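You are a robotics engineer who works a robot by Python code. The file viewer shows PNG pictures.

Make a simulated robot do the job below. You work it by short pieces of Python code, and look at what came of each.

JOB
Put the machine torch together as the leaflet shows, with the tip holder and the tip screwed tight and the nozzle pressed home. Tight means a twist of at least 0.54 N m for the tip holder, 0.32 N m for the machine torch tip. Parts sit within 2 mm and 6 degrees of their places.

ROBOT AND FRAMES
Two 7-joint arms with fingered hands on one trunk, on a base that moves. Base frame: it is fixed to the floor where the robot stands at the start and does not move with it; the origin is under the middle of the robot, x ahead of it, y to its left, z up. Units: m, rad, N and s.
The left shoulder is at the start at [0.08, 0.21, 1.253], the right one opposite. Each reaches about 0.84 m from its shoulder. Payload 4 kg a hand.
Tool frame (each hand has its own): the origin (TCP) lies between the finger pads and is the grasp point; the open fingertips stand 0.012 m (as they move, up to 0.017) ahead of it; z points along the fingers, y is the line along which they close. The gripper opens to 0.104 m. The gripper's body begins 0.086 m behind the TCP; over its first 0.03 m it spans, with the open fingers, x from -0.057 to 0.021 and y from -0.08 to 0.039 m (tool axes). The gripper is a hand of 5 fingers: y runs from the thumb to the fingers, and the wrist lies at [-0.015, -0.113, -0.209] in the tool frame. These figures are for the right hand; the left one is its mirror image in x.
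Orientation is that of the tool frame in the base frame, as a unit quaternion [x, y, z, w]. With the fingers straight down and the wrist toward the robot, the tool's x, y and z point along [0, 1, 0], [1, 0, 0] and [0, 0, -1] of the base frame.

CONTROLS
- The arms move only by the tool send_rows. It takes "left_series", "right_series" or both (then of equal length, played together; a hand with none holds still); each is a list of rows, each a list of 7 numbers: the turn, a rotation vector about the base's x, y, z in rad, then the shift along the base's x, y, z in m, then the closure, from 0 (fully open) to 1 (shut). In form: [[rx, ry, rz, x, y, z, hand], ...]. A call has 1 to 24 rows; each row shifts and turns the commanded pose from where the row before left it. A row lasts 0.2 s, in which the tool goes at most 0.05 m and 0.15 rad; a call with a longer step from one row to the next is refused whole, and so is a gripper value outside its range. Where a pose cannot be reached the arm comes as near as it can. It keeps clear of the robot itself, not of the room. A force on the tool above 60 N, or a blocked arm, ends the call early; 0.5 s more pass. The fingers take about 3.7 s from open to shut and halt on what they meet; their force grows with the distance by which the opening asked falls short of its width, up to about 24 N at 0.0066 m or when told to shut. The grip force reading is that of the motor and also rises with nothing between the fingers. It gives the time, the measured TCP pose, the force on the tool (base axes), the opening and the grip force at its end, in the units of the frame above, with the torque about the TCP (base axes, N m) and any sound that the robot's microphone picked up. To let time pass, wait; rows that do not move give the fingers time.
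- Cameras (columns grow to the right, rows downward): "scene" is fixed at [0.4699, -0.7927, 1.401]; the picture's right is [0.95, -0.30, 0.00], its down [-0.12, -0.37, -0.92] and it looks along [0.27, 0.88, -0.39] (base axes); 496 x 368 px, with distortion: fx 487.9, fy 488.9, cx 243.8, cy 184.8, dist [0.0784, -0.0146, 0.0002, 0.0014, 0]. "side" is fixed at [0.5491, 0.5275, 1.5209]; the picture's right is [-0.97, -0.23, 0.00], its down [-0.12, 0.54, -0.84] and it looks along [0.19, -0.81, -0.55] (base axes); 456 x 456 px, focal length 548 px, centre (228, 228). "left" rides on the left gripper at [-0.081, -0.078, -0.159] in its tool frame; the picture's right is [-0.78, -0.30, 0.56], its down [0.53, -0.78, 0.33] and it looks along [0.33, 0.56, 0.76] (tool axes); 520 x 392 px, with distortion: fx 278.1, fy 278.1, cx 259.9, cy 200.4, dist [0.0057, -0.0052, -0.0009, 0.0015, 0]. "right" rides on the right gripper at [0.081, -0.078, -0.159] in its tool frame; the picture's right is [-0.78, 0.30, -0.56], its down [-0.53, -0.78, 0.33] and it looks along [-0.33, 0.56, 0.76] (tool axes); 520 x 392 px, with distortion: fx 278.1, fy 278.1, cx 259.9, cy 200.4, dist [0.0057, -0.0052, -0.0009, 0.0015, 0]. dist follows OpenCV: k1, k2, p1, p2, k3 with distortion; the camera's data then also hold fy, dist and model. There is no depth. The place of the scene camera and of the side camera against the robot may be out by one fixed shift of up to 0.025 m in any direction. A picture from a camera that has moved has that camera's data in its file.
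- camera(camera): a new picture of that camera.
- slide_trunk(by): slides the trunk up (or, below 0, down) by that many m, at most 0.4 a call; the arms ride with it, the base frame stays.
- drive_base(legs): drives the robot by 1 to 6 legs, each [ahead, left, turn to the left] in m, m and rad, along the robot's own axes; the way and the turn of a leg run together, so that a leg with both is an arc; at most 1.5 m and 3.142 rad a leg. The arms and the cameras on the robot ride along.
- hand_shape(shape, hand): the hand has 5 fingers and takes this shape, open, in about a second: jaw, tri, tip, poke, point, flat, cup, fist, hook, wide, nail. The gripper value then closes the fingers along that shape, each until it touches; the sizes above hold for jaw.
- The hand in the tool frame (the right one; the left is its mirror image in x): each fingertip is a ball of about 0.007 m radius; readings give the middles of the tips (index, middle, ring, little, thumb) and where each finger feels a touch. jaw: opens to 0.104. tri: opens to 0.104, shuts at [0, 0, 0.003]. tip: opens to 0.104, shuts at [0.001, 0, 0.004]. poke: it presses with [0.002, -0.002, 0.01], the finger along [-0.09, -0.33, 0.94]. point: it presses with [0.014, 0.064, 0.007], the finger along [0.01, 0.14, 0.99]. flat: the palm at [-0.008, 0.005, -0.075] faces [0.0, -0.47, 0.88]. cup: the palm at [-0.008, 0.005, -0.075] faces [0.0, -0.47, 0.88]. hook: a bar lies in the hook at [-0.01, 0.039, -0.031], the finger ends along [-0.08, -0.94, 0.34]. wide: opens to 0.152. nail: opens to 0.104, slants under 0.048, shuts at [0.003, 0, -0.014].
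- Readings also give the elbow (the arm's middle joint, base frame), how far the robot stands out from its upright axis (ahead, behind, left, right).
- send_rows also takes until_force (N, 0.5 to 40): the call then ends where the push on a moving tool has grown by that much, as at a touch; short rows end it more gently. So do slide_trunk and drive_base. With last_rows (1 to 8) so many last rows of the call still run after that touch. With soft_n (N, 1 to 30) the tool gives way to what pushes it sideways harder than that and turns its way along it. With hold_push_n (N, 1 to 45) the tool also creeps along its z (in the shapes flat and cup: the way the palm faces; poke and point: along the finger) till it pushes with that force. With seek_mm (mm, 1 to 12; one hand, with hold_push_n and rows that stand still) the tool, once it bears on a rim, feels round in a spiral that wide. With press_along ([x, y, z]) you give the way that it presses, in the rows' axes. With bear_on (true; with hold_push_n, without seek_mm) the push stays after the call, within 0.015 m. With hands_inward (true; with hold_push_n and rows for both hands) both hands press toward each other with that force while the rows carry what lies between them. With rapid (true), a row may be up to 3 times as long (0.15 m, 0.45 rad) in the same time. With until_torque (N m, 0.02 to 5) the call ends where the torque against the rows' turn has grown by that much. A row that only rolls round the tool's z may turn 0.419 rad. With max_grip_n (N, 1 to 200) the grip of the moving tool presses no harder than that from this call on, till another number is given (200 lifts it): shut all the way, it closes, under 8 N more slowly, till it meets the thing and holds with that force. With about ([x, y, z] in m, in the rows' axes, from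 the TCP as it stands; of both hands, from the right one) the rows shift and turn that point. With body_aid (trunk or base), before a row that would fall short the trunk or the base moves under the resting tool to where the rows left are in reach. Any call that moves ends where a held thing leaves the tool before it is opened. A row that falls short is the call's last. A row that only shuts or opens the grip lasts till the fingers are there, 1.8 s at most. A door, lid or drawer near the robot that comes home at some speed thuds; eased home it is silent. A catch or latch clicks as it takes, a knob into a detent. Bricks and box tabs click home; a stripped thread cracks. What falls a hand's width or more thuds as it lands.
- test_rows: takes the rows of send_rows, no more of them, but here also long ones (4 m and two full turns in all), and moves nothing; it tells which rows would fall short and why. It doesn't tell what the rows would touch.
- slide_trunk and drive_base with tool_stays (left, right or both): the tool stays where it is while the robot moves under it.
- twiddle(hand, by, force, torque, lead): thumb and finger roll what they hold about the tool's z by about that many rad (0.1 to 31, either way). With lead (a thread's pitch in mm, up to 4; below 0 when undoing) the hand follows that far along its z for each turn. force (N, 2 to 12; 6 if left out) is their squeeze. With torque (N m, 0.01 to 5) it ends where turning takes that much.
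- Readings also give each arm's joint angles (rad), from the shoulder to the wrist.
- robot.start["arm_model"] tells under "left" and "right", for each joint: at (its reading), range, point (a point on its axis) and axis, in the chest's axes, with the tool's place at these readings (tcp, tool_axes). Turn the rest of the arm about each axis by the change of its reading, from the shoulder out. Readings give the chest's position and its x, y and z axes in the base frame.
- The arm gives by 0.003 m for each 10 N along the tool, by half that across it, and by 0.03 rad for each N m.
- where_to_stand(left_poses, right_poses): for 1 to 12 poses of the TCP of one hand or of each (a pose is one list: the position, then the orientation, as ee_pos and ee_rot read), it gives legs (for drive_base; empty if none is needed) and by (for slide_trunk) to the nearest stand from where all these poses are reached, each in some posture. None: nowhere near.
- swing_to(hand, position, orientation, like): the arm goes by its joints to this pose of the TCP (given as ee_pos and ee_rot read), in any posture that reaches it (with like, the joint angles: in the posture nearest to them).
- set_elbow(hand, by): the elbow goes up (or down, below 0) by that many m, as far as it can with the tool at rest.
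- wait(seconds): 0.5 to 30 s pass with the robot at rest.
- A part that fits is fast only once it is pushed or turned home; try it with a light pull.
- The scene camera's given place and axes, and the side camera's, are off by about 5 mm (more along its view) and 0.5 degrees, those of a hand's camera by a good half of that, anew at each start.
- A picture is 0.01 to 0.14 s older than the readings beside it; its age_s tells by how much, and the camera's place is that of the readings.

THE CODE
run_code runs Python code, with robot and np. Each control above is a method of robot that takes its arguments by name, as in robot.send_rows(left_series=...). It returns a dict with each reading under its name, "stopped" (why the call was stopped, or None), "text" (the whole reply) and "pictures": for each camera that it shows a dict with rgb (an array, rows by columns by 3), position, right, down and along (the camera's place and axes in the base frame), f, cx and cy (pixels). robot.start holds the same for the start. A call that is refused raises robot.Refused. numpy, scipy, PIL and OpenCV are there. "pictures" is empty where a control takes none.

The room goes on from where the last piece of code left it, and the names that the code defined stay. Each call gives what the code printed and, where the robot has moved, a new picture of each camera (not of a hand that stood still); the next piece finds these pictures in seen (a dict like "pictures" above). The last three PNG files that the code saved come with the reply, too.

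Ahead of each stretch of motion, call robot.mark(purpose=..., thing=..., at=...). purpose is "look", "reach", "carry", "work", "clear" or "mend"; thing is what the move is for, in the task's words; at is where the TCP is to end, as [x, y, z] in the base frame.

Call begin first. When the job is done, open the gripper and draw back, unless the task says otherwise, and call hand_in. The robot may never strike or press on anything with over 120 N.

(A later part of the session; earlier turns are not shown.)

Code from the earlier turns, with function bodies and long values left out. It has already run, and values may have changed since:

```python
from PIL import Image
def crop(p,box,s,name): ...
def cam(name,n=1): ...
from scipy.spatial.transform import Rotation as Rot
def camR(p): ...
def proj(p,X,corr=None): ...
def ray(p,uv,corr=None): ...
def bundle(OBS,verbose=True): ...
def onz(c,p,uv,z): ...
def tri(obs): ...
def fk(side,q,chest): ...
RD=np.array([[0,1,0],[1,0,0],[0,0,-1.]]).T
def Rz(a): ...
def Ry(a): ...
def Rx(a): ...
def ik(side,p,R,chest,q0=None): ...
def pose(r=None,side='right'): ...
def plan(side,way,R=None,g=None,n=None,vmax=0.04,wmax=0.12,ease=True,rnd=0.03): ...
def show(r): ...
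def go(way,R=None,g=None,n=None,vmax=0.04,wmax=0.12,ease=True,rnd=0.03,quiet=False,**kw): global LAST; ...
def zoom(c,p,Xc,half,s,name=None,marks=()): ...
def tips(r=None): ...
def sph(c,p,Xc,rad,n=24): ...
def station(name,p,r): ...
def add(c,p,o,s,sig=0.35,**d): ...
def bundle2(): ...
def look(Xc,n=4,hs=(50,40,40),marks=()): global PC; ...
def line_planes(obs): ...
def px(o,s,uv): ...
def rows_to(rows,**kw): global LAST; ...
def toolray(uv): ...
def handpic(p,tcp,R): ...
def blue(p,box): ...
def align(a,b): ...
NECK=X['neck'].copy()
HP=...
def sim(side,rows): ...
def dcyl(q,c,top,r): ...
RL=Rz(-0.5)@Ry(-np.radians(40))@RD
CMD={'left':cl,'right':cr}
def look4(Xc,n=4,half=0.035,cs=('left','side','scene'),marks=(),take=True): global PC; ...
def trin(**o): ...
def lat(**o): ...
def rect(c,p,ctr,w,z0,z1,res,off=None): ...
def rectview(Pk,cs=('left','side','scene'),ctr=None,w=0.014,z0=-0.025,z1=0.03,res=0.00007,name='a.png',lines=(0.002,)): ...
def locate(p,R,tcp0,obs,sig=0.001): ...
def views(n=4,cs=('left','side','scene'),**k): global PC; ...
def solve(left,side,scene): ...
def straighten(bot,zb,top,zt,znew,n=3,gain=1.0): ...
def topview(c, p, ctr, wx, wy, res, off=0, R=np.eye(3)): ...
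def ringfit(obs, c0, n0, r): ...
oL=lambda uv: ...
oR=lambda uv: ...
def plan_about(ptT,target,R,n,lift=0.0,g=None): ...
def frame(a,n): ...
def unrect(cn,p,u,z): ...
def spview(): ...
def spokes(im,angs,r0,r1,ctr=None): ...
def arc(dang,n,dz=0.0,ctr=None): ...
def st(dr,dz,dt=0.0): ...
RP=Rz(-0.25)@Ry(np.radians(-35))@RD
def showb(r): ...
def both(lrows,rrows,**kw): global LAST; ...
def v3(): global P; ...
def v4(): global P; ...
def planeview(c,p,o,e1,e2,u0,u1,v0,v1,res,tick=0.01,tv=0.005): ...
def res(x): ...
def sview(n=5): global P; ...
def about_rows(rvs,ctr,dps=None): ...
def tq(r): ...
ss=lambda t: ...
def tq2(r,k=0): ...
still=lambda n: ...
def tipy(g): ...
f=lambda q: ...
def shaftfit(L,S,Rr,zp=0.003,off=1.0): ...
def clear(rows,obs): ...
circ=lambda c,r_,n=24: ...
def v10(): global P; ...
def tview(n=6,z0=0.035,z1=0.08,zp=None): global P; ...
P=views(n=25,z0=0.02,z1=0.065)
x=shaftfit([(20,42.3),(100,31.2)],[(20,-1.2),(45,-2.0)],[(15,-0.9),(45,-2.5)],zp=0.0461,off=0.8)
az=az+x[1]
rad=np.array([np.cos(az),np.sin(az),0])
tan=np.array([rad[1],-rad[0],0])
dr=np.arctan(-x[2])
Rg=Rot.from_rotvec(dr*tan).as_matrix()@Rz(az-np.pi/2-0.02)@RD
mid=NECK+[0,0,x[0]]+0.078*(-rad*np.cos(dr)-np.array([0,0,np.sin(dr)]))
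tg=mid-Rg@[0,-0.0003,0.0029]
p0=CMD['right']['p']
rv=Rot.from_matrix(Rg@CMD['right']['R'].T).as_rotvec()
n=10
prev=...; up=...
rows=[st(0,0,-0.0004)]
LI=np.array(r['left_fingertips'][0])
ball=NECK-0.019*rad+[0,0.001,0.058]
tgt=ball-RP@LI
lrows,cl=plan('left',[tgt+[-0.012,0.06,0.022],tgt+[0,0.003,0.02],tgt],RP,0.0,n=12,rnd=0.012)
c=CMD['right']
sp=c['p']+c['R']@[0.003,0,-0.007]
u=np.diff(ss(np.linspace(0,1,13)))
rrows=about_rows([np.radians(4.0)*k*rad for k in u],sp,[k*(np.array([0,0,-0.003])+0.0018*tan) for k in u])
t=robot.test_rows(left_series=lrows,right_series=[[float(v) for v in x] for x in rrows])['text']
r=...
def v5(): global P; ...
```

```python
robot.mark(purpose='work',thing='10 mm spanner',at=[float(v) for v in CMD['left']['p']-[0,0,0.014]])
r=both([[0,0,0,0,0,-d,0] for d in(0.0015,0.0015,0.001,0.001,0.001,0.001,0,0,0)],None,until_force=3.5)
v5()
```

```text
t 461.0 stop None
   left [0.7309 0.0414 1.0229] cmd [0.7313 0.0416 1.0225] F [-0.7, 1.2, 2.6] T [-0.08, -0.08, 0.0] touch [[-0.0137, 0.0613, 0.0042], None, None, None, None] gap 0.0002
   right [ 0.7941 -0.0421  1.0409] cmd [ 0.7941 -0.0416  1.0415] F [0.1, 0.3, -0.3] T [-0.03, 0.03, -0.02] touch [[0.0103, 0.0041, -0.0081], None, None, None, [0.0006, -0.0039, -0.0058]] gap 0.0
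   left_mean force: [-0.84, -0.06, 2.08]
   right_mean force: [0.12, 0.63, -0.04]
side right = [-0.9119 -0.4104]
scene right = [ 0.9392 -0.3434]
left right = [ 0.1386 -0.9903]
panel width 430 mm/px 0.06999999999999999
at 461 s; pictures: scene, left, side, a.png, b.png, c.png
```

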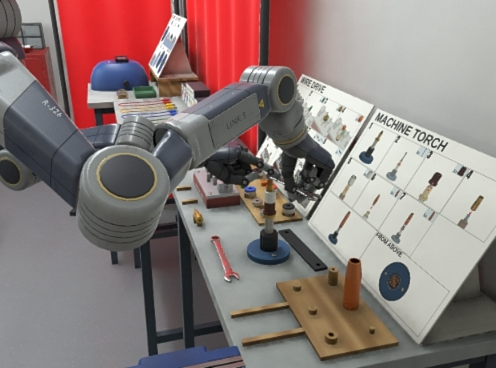

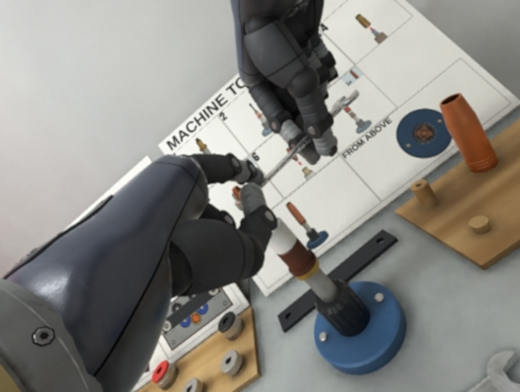

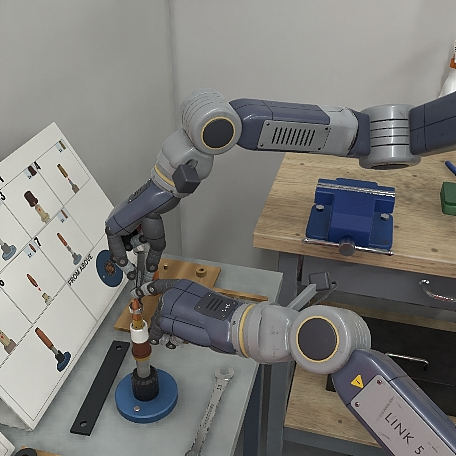

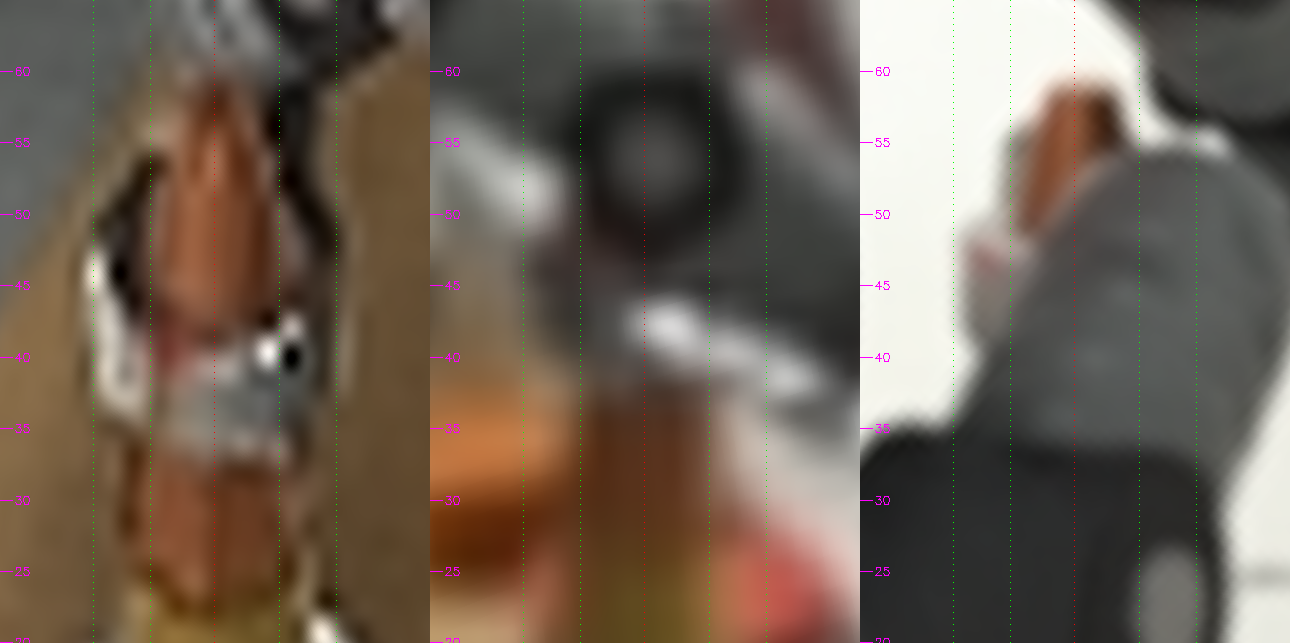

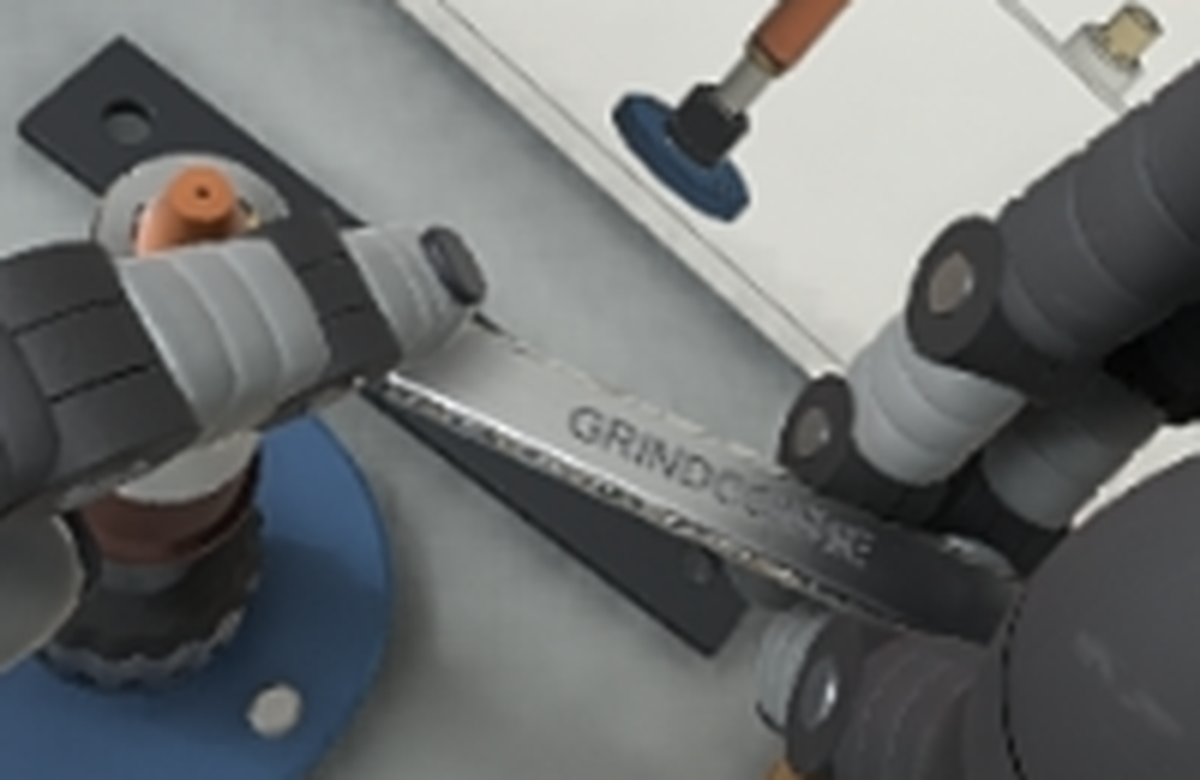

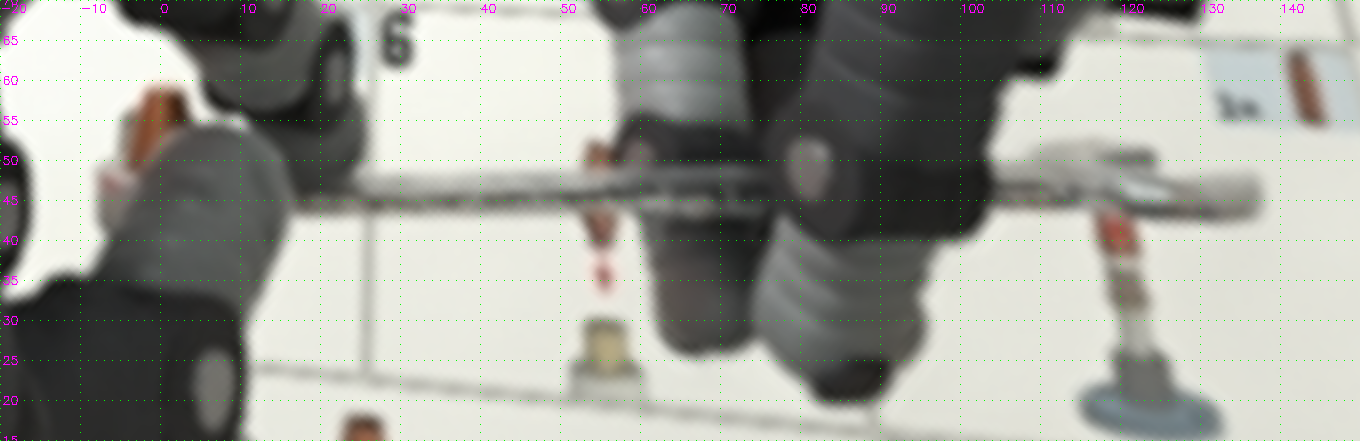

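```python
ANG=0.0
def sweep(da,n,dzl=0.0,rc=0.0006):
    global ANG
    rr=about_rows([[0,0,np.radians(da)/n]]*n,NECK)+still(2)
    b=CMD['left']['p']+CMD['left']['R']@LI; lr=[]; prev=b
    for i in range(1,n+1):
        ph=2*np.pi*i/n
        q=NECK+Rz(np.radians(da)*i/n)@(b-NECK)+rc*np.sin(ph)*rad+[0,0,dzl*min(1,2*i/n)]
        lr.append([0,0,0]+list(q-prev)+[0]); prev=q
    r=both(lr+[[0]*7]*2,rr); ANG+=da; print('ANG',ANG); return r['left_mean force'][2]
f=sweep(3.5,4,dzl=-0.0028)
v5()
```

```text
t 462.7 stop None
   left [0.7315 0.0425 1.0201] cmd [0.7324 0.0419 1.0197] F [1.0, -0.5, 2.5] T [-0.05, -0.06, 0.07] touch [[-0.0138, 0.0596, 0.0039], None, None, None, None] gap 0.0959
   right [ 0.7981 -0.0417  1.041 ] cmd [ 0.7986 -0.0401  1.0415] F [0.7, 1.0, 0.7] T [-0.04, 0.0, -0.03] touch [[0.0097, 0.0039, -0.007], None, None, None, [0.0016, -0.0048, -0.0067]] gap 0.0
   left_mean force: [0.62, 0.19, 2.81]
   right_mean force: [-0.34, 0.61, -0.02]
ANG 3.5
side right = [-0.9119 -0.4104]
scene right = [ 0.9392 -0.3434]
left right = [ 0.1472 -0.9891]
panel width 430 mm/px 0.06999999999999999
at 463 s; pictures: scene, right, left, side, a.png, b.png, c.png
```

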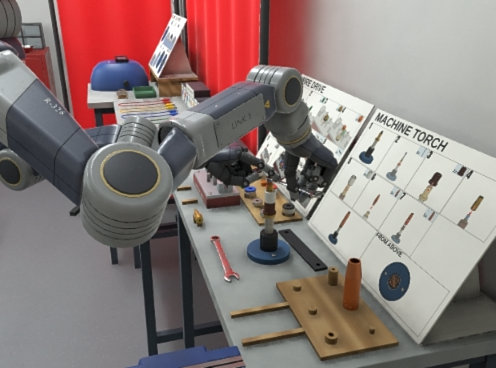

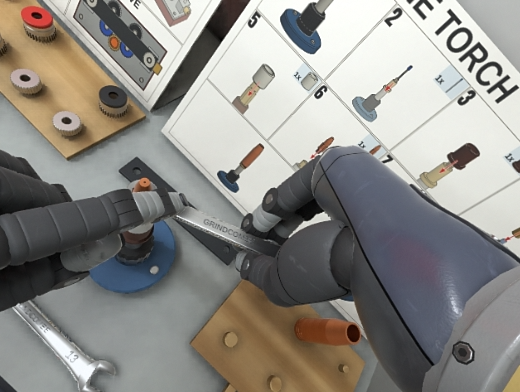

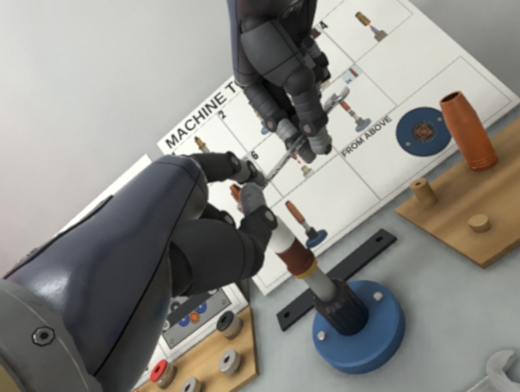

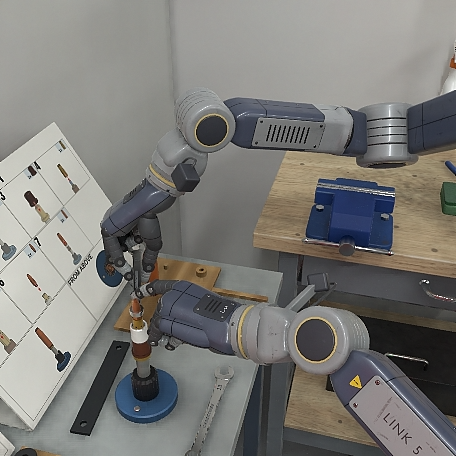

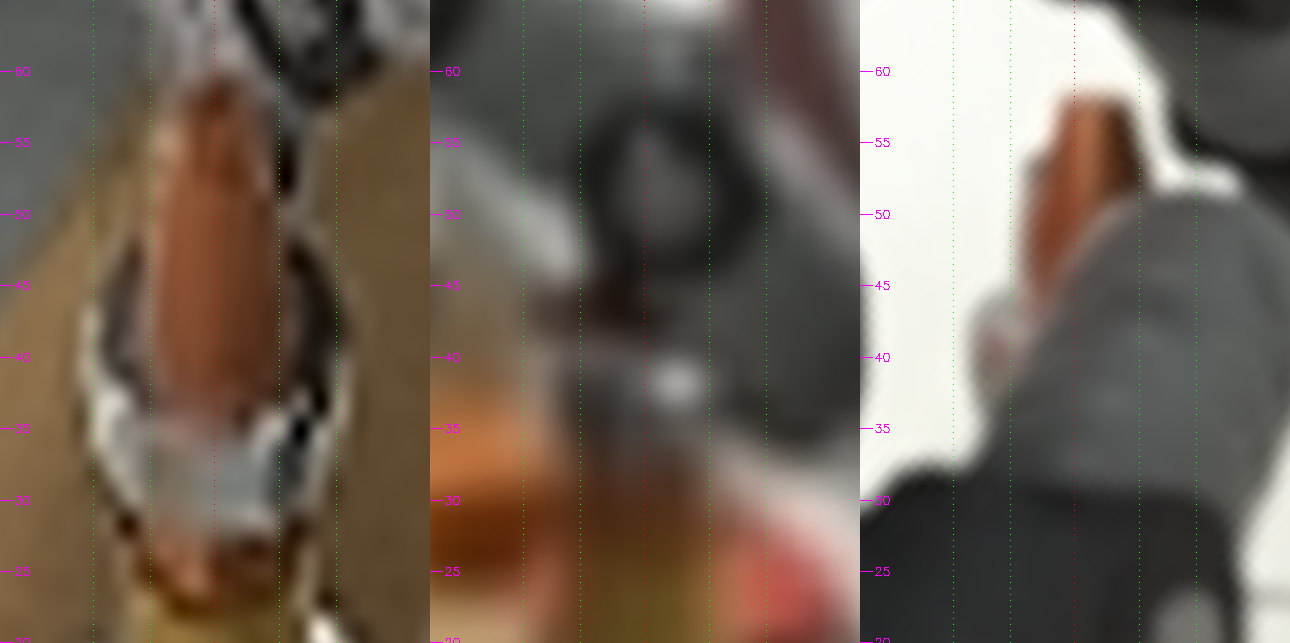

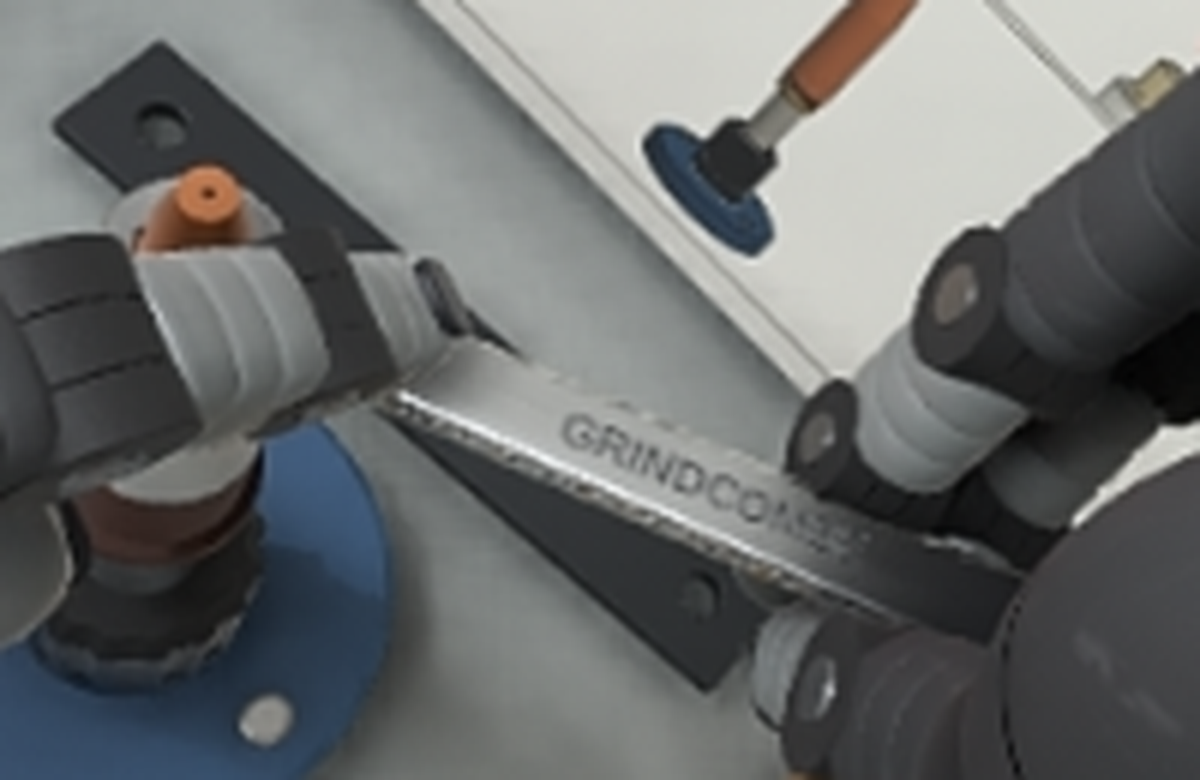

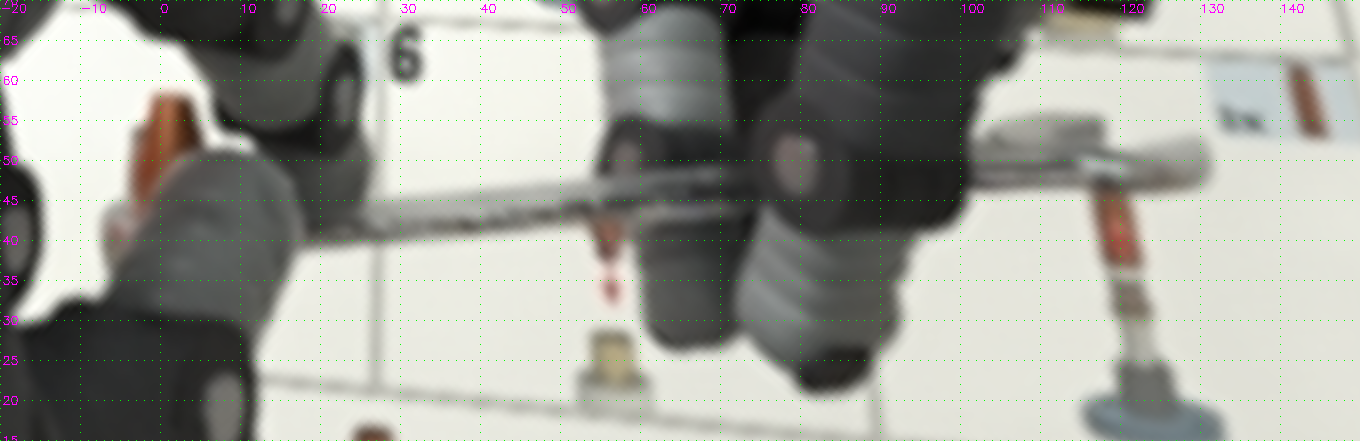

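```python
dl=[0,0,0.0003,0.0012,0.0015,0.0015,0.001,0,0]
drr=[0.0015,0.002,0.002,0.002,0.002,0.002,0.0015,0,0]
r=both([[0,0,0,0,0,-d,0] for d in dl],[st(0,-d) for d in drr],until_force=4)
az=az+np.radians(4.5); rad=np.array([np.cos(az),np.sin(az),0]); tan=np.array([rad[1],-rad[0],0])
v5()
print(r['right_elbow'])
```

```text
t 464.9 stop None
   left [0.7322 0.0423 1.0131] cmd [0.7324 0.0419 1.0142] F [-0.5, -0.1, 0.5] T [0.04, 0.03, -0.01] touch None gap 0.0002
   right [ 0.7992 -0.0408  1.0268] cmd [ 0.7986 -0.0401  1.0285] F [0.0, 0.9, 0.6] T [-0.01, 0.01, -0.02] touch [[0.009, 0.0038, -0.01], None, None, None, [0.0, -0.0059, -0.008]] gap 0.0
   left_mean force: [0.0, -0.07, 0.48]
   right_mean force: [0.22, 1.03, -0.13]
side right = [-0.9119 -0.4104]
scene right = [ 0.9392 -0.3434]
left right = [ 0.1437 -0.9896]
panel width 430 mm/px 0.06999999999999999
[0.4746, -0.2835, 1.1779]
at 465 s; pictures: scene, right, left, side, a.png, b.png, c.png
```

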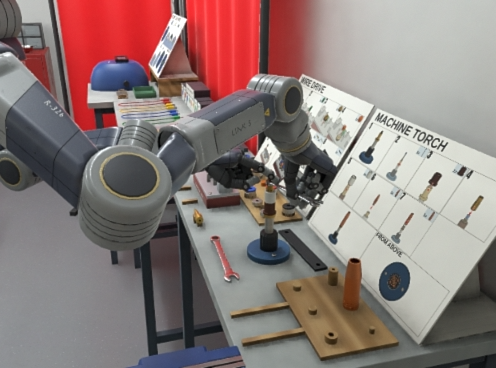

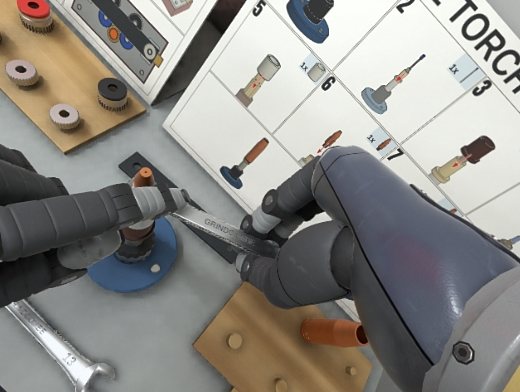

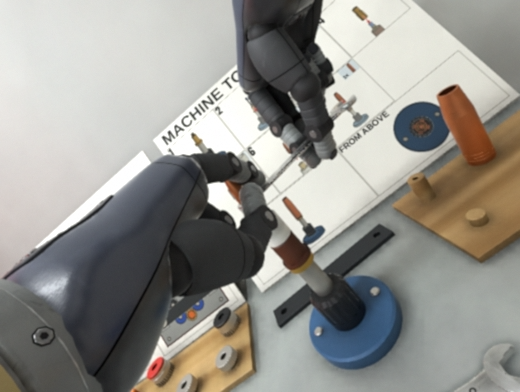

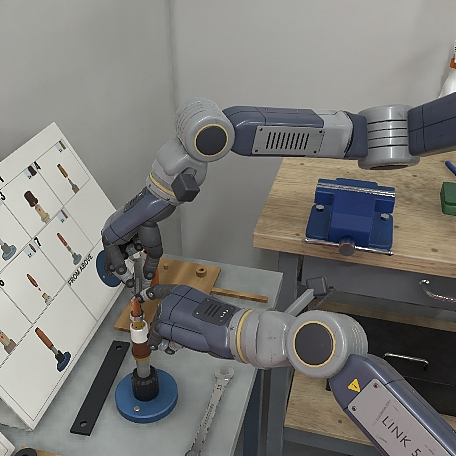

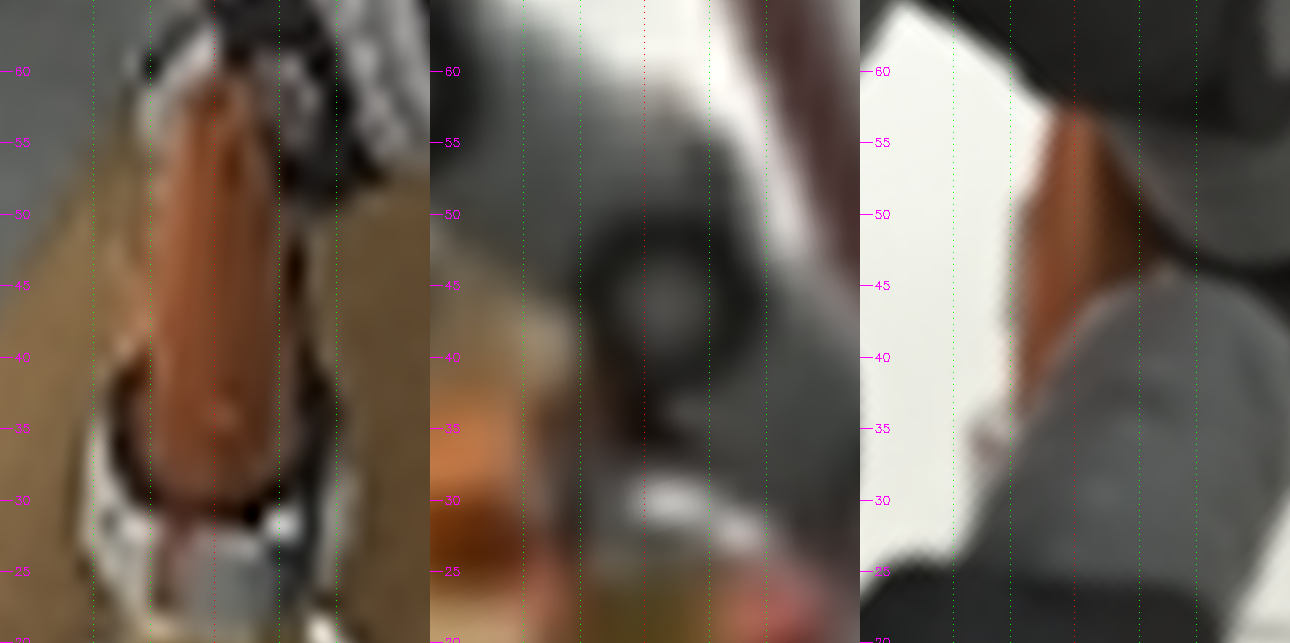

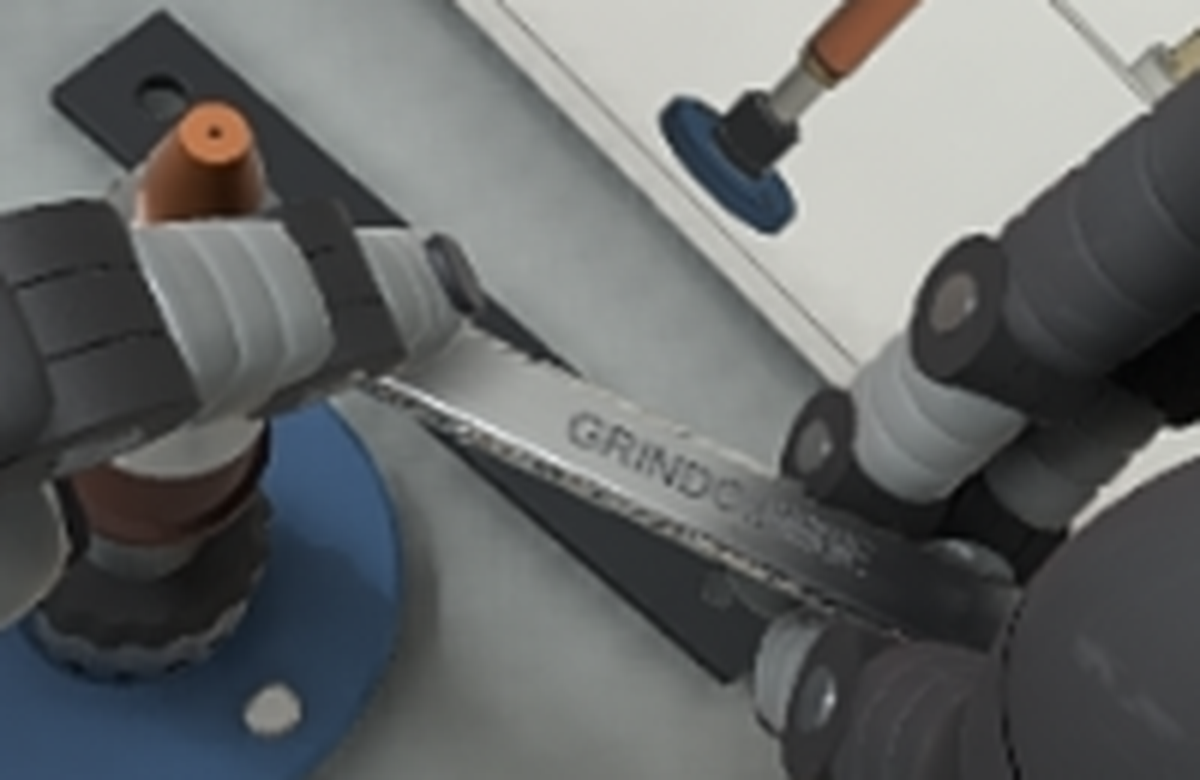

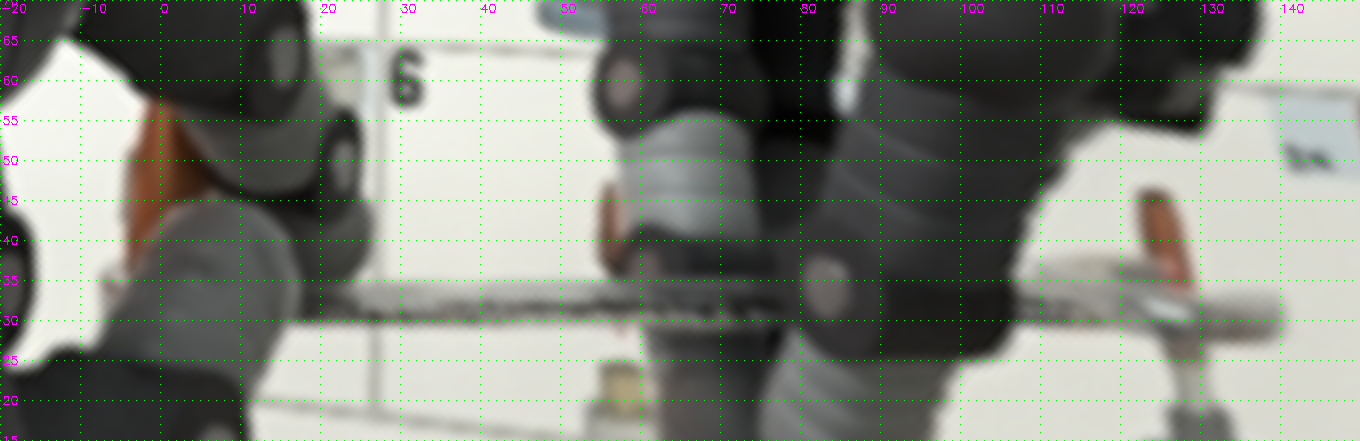

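```python
lrows,cl=plan('left',[CMD['left']['p']+[0,-0.001,0.04],np.array([0.7205,0.11,1.05]),np.array([0.7105,0.1788,1.0153])],RL,0.0,n=12,rnd=0.012)
N=17; lrows=lrows+[[0]*7]*(N-12)
Rp=Rz(az-np.pi/2)@Ry(np.radians(-15))@RD
c=CMD['right']; ib=lambda g:np.array([0.0085,tipy(g),0.0035])
b0=c['p']+c['R']@ib(1.0); b1=NECK-0.088*rad+0.019*tan+[0,0,0.018]
f=lambda q:np.round(1000*np.array([-(q-NECK)@rad,(q-NECK)@tan,(q-NECK)[2]]),1)
print(f(b0))
rv=Rot.from_matrix(Rp@c['R'].T).as_rotvec(); rrows=[]; prev=c['p']; up=0; d=b1-b0; LS=sim('left',np.array(lrows))
for i in range(1,N+1):
    u=ss((i-5)/10); g=float(np.interp(i,[0,14],[1,0.28])); Ri=Rot.from_rotvec(rv*u).as_matrix()@c['R']
    b=b0+(d@tan)*tan*min(1,i/5.5)+(d@rad)*rad*u+[0,0,d[2]*ss(i/10)]
    p=b-Ri@ib(g); rrows.append([float(v) for v in list(rv*(u-up))+list(p-prev)+[g]]); prev=p; up=u
    rc_=p+Ri@[0.081,-0.078,-0.159]; lp,lR=LS[i-1]
    dm=min(np.linalg.norm(rc_-(lp+lR@(np.array(q)*[-1,1,1])))-rr_ for q,rr_ in HP)
    print(round(g,2),f(b),'left tip',np.round((lp+lR@LI-NECK)*1000),'cam-left',round(dm*1000))
print(robot.test_rows(left_series=[[float(v) for v in x] for x in lrows],right_series=rrows)['text'][:200])
```

```text
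[69.1  7.  18.4]
0.95 [69.1  9.2 18.4] left tip [  6. -17.  46.] cam-left 106
0.9 [69.1 11.3 18.4] left tip [  6. -18.  57.] cam-left 99
0.85 [69.1 13.5 18.3] left tip [  5. -19.  72.] cam-left 90
0.79 [69.1 15.7 18.3] left tip [ 2. -8. 83.] cam-left 93
0.74 [69.1 17.9 18.2] left tip [-3. 12. 82.] cam-left 104
0.69 [69.6 19.  18.2] left tip [-8. 33. 82.] cam-left 119
0.64 [71.  19.  18.1] left tip [-13.  53.  77.] cam-left 137
0.59 [73.1 19.  18. ] left tip [-17.  71.  68.] cam-left 158
0.54 [75.7 19.  18. ] left tip [-21.  87.  60.] cam-left 176
0.49 [78.5 19.  18. ] left tip [-24. 100.  54.] cam-left 191
0.43 [81.3 19.  18. ] left tip [-26. 108.  50.] cam-left 201
0.38 [83.9 19.  18. ] left tip [-26. 111.  48.] cam-left 205
0.33 [86. 19. 18.] left tip [-26. 111.  48.] cam-left 206
0.28 [87.5 19.  18. ] left tip [-26. 111.  48.] cam-left 208
0.28 [88. 19. 18.] left tip [-26. 111.  48.] cam-left 208
0.28 [88. 19. 18.] left tip [-26. 111.  48.] cam-left 208
0.28 [88. 19. 18.] left tip [-26. 111.  48.] cam-left 208
every row is in reach
left fingertips at the last pose, as now bent (base frame): [[0.745, 0.144, 1.054], [0.677, 0.208, 1.054], [0.68, 0.224, 1.056], [0.684, 0.236, 1.059], [0.708, 0.161, 1.055]]
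rig
at 465 s; pictures: scene, side
```

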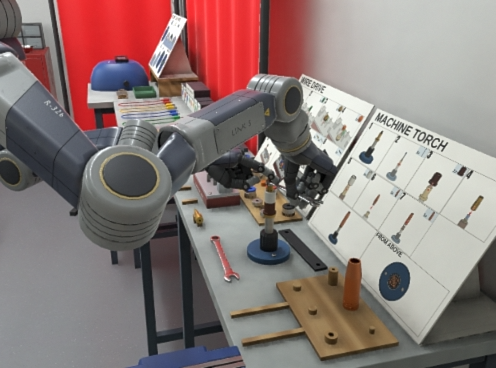

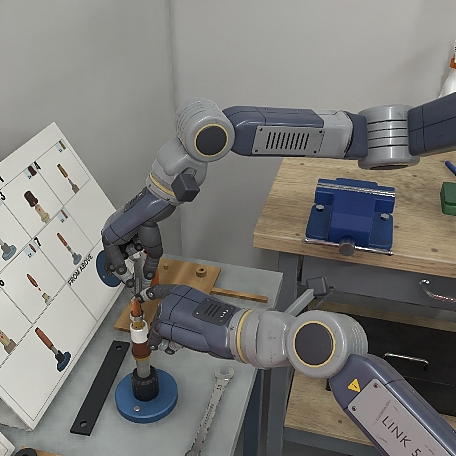

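```python
gs=[x[6] for x in rrows]
rr2=[[0.0]*6+[gs[0]]]+[rrows[i][:6]+[gs[min(i+1,N-1)]] for i in range(N)]
lr2=lrows+[[0]*7]
robot.mark(purpose='reach',thing='10 mm spanner',at=[float(v) for v in prev])
r=both(lr2,rr2,max_grip_n=200); print(r['right_elbow'],r['right_fingertips'])
F0=np.array(r['right_mean force'])
tview(z0=0.015,z1=0.06,zp=0.028)
```

```text
t 468.5 stop None
   left [0.7106 0.178  1.0168] cmd [0.7105 0.1788 1.0153] F [-0.4, -0.1, 0.1] T [0.02, 0.02, -0.01] touch None gap 0.0002
   right [ 0.7817 -0.067   1.0172] cmd [ 0.782  -0.0664  1.0171] F [0.2, 0.0, 0.2] T [0.05, 0.01, -0.02] touch None gap 0.075
   left_mean force: [0.07, 0.05, -0.15]
   right_mean force: [0.27, 0.28, 0.11]
[0.3873, -0.2991, 1.1216] [[0.0089, 0.0452, 0.0038], [-0.0083, 0.0432, 0.0036], [-0.0252, -0.0072, -0.0553], [-0.0362, -0.0076, -0.0623], [0.0, -0.045, 0.0028]]
left right = [-0.5323 -0.8466]
side right = [-0.9119 -0.4104]
scene right = [ 0.9392 -0.3434]
panel width 430 mm/px 0.06999999999999999
plane 0.028
at 469 s; pictures: scene, right, left, side, a.png, b.png
```

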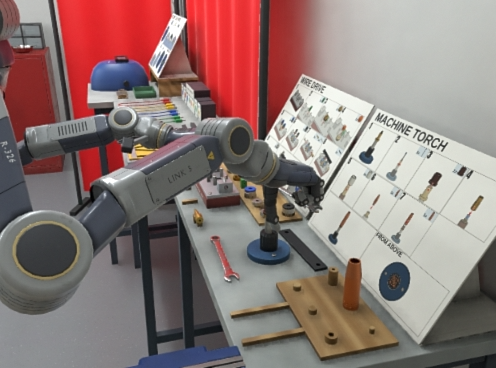

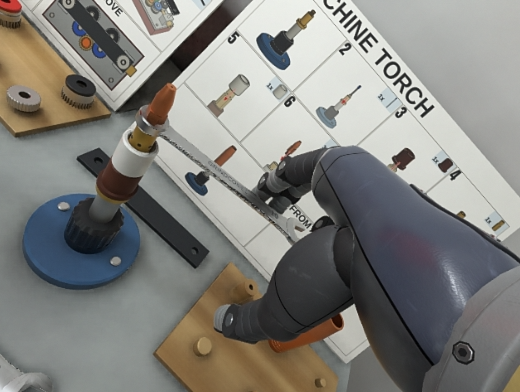

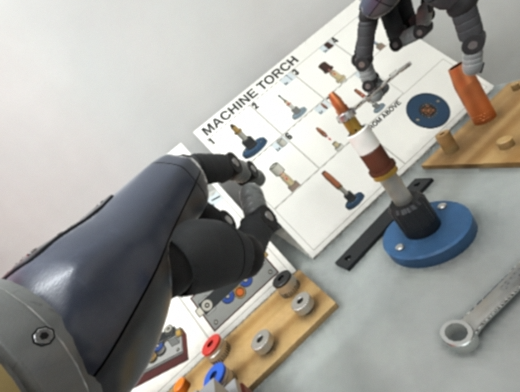

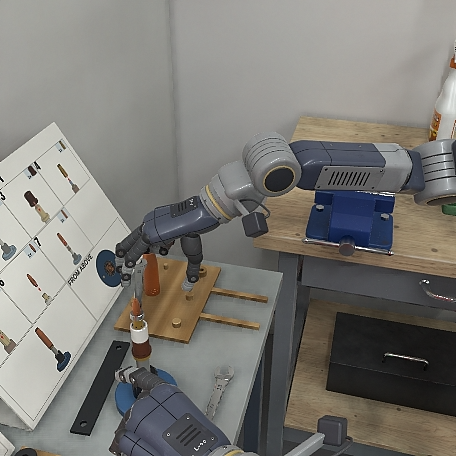

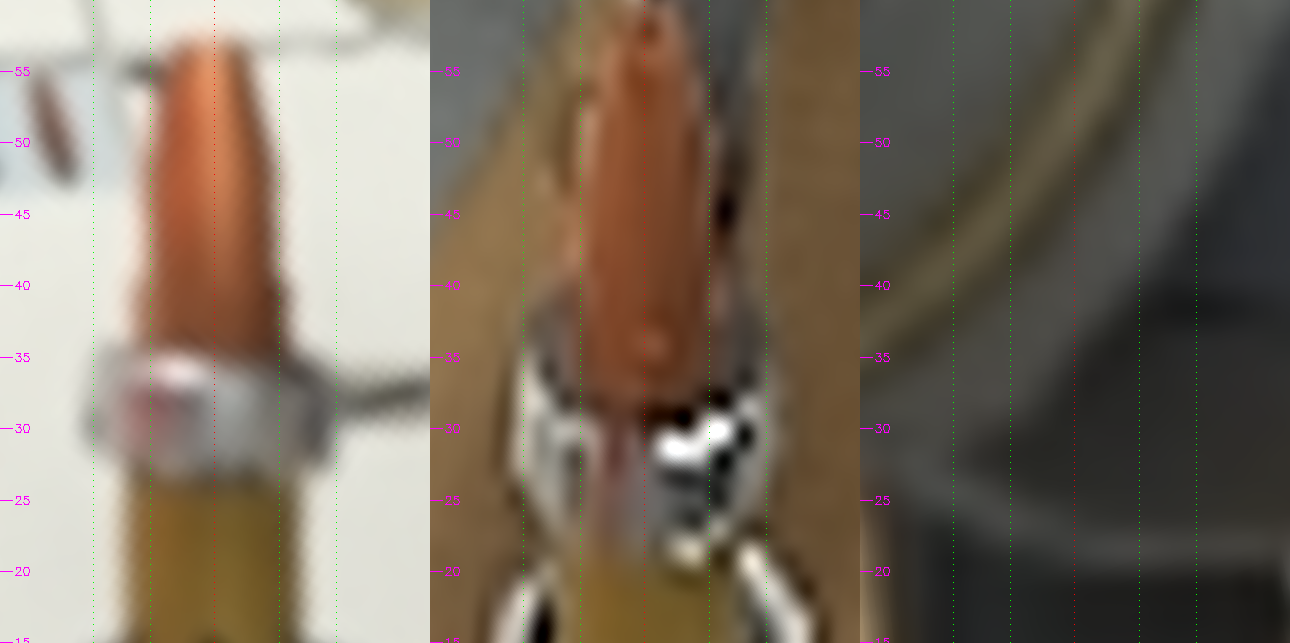

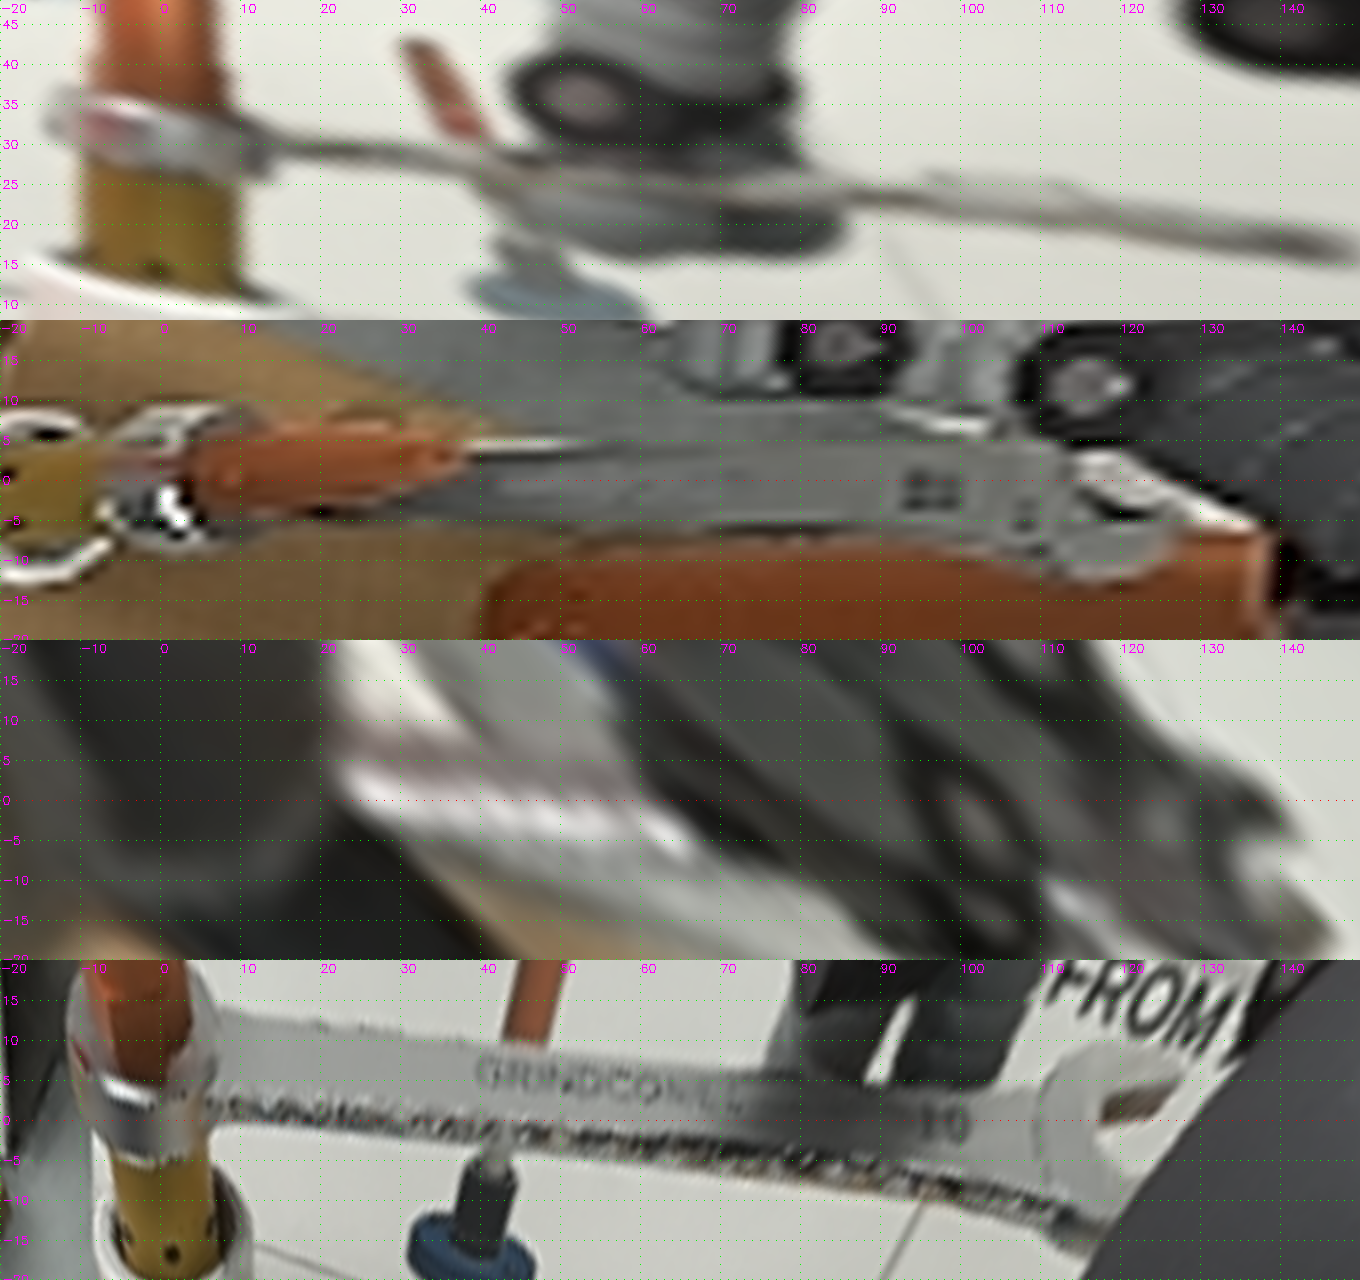

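```python
rows=about_rows([[0,0,0]]*2+[[0,0,np.radians(-1.1)]]*22,NECK,[-0.0025*tan-[0,0,0.001]+0.002*rad]*2+[np.zeros(3)]*22)
# keep the arc centred on the torch axis
c=CMD['right']; save=dict(c); first=[st(0.002,-0.001,-0.0025)]*2
CMD['right']=dict(p=sim('right',np.array(first))[-1][0],R=c['R'],g=c['g']); rows=first+arc(np.radians(-24.2),22); CMD['right']=save
robot.mark(purpose='work',thing='machine torch tip',at=[float(v) for v in sim('right',np.array(rows))[-1][0]])
r=rows_to(rows,until_force=3.0); tq(r); tq2(r); print(r['right_elbow'])
```

```text
t 472.8 stop: stopped in row 19 (right hand): the force on the tool changed by as much as was asked; the commanded pose now lies on the row's line, as far along as the tool got | pos [ 0.7479 -0.0631  1.0147] rot [ 0.0142 -0.2637  0.051 ] | cmd [ 0.7479 -0.0631  1.0147]
    right_ft_force: [2.3, 0.1, 1.2]
    right_torque: [-0.02, -0.03, -0.01]
    right_finger_gap: 0.0739
    right_finger_force: 0.0
    right_fingertips: [[0.0094, 0.0435, 0.0038], [-0.0083, 0.0432, 0.0036], [-0.0252, -0.0072, -0.0553], [-0.0362, -0.0076, -0.0623], [0.0, -0.045, 0.0028]]
    right_touch: [[0.0091, 0.0421, -0.0107], -, -, -, -]
    right_joint angles: [0.962, 0.588, -1.393, 1.822, 0.129, -1.094, 0.599]
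    right joints allow a turn about the tool's z of: [1.571, -3.665]
    stopped in row 19 (right hand): the force on the tool changed by as much as was asked; the commanded pose now lies on the row's line, as far along as the tool got
yaw 93.0 deg, azim 76.0, r 98.8, twist 0.208 N m (Tz -0.01), F [2.3 0.1 1.2]
   by touch point: r 86.0 z 28.8 twist 0.197
[0.3588, -0.2576, 1.0812]
at 473 s; pictures: scene, right, side
```

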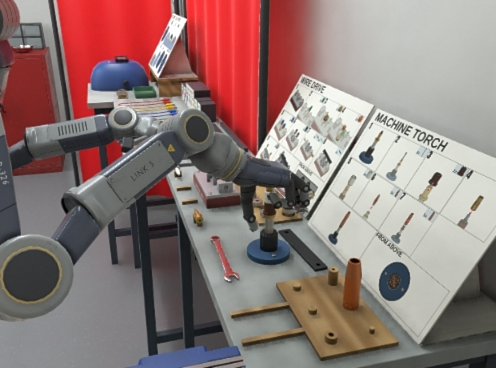

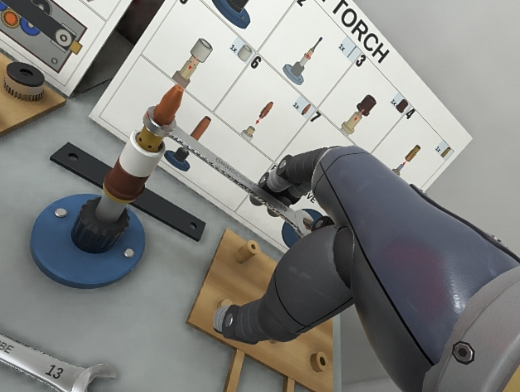

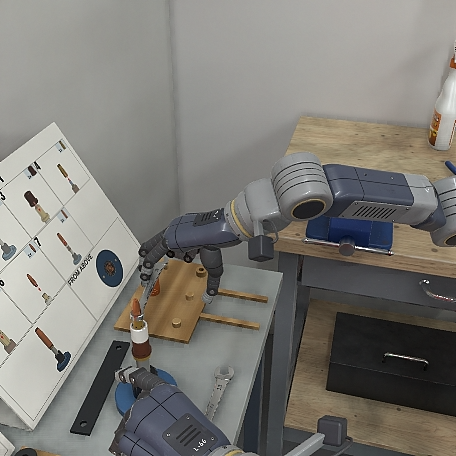

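```python
r=rows_to(arc(np.radians(-6.0),6)+still(4),until_force=3.2); tq(r); tq2(r); print(r['right_elbow'])
```

```text
t 474.9 stop: None | pos [ 0.7393 -0.059   1.016 ] rot [-0.0071 -0.2653 -0.061 ] | cmd [ 0.738  -0.0601  1.0147]
    right_ft_force: [4.6, 0.9, 2.8]
    right_mean force: [3.68, 0.98, 2.04]
    right_torque: [-0.01, -0.01, 0.0]
    right_finger_gap: 0.0746
    right_finger_force: 0.1
    right_fingertips: [[0.0088, 0.0443, 0.0036], [-0.0089, 0.0448, 0.0045], [-0.0252, -0.0072, -0.0553], [-0.0362, -0.0076, -0.0623], [0.0, -0.045, 0.0028]]
    right_touch: [[0.0093, 0.0415, -0.0116], -, -, -, -]
    right_joint angles: [0.909, 0.527, -1.379, 1.855, -0.03, -1.197, 0.716]
    right joints allow a turn about the tool's z of: [1.396, -3.84]
yaw 86.5 deg, azim 70.5, r 97.3, twist 0.306 N m (Tz 0.00), F [3.68 0.98 2.04]
   by touch point: r 84.9 z 30.8 twist 0.317
[0.3573, -0.2389, 1.0742]
at 475 s; pictures: scene, right, side
```

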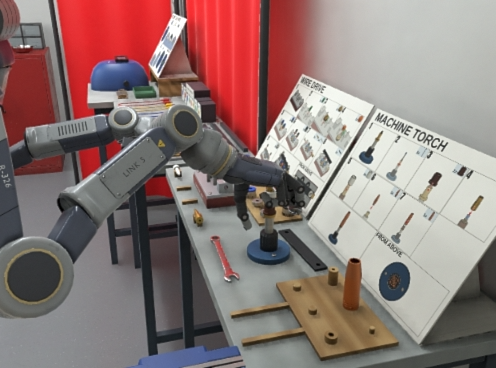

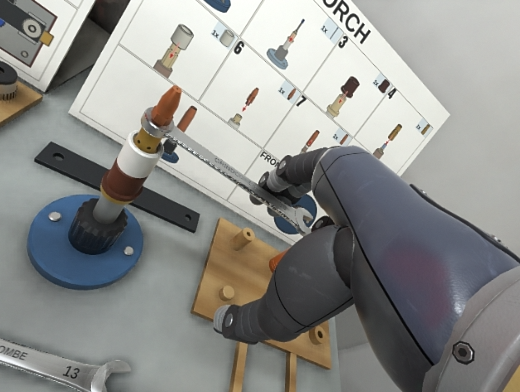

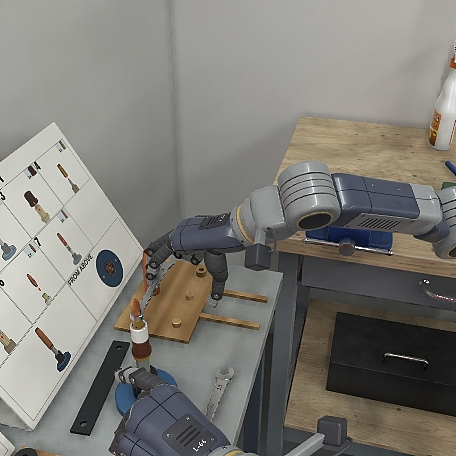

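```python
r=rows_to(arc(np.radians(-7.0),7,dz=-0.001)+still(5),until_force=3.2); tq(r); tq2(r); print(r['right_elbow'])
az=np.radians(81); rad=np.array([np.cos(az),np.sin(az),0]); tan=np.array([rad[1],-rad[0],0])
tview(z0=0.005,z1=0.06,zp=0.031)
```

```text
t 477.5 stop: None | pos [ 0.7291 -0.055   1.015 ] rot [-0.0199 -0.2642 -0.1818] | cmd [ 0.7269 -0.0553  1.0137]
    right_ft_force: [5.2, -0.6, 3.9]
    right_mean force: [5.62, -0.09, 3.29]
    right_torque: [0.04, -0.06, -0.02]
    right_finger_gap: 0.075
    right_finger_force: 0.1
    right_fingertips: [[0.0088, 0.0442, 0.0038], [-0.0089, 0.0448, 0.0045], [-0.0252, -0.0072, -0.0553], [-0.0362, -0.0076, -0.0623], [0.0, -0.045, 0.0028]]
    right_touch: [[0.0088, 0.0432, -0.0128], -, -, -, -]
    right_joint angles: [0.833, 0.48, -1.36, 1.873, -0.173, -1.309, 0.84]
    right joints allow a turn about the tool's z of: [1.222, -4.014]
yaw 79.6 deg, azim 64.1, r 97.6, twist 0.477 N m (Tz -0.02), F [ 5.62 -0.09  3.29]
   by touch point: r 86.2 z 31.4 twist 0.485
[0.3559, -0.2235, 1.0654]
left right = [-0.5323 -0.8466]
side right = [-0.9119 -0.4104]
scene right = [ 0.9392 -0.3434]
panel width 430 mm/px 0.06999999999999999
plane 0.031
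at 478 s; pictures: scene, right, side, a.png, b.png
```

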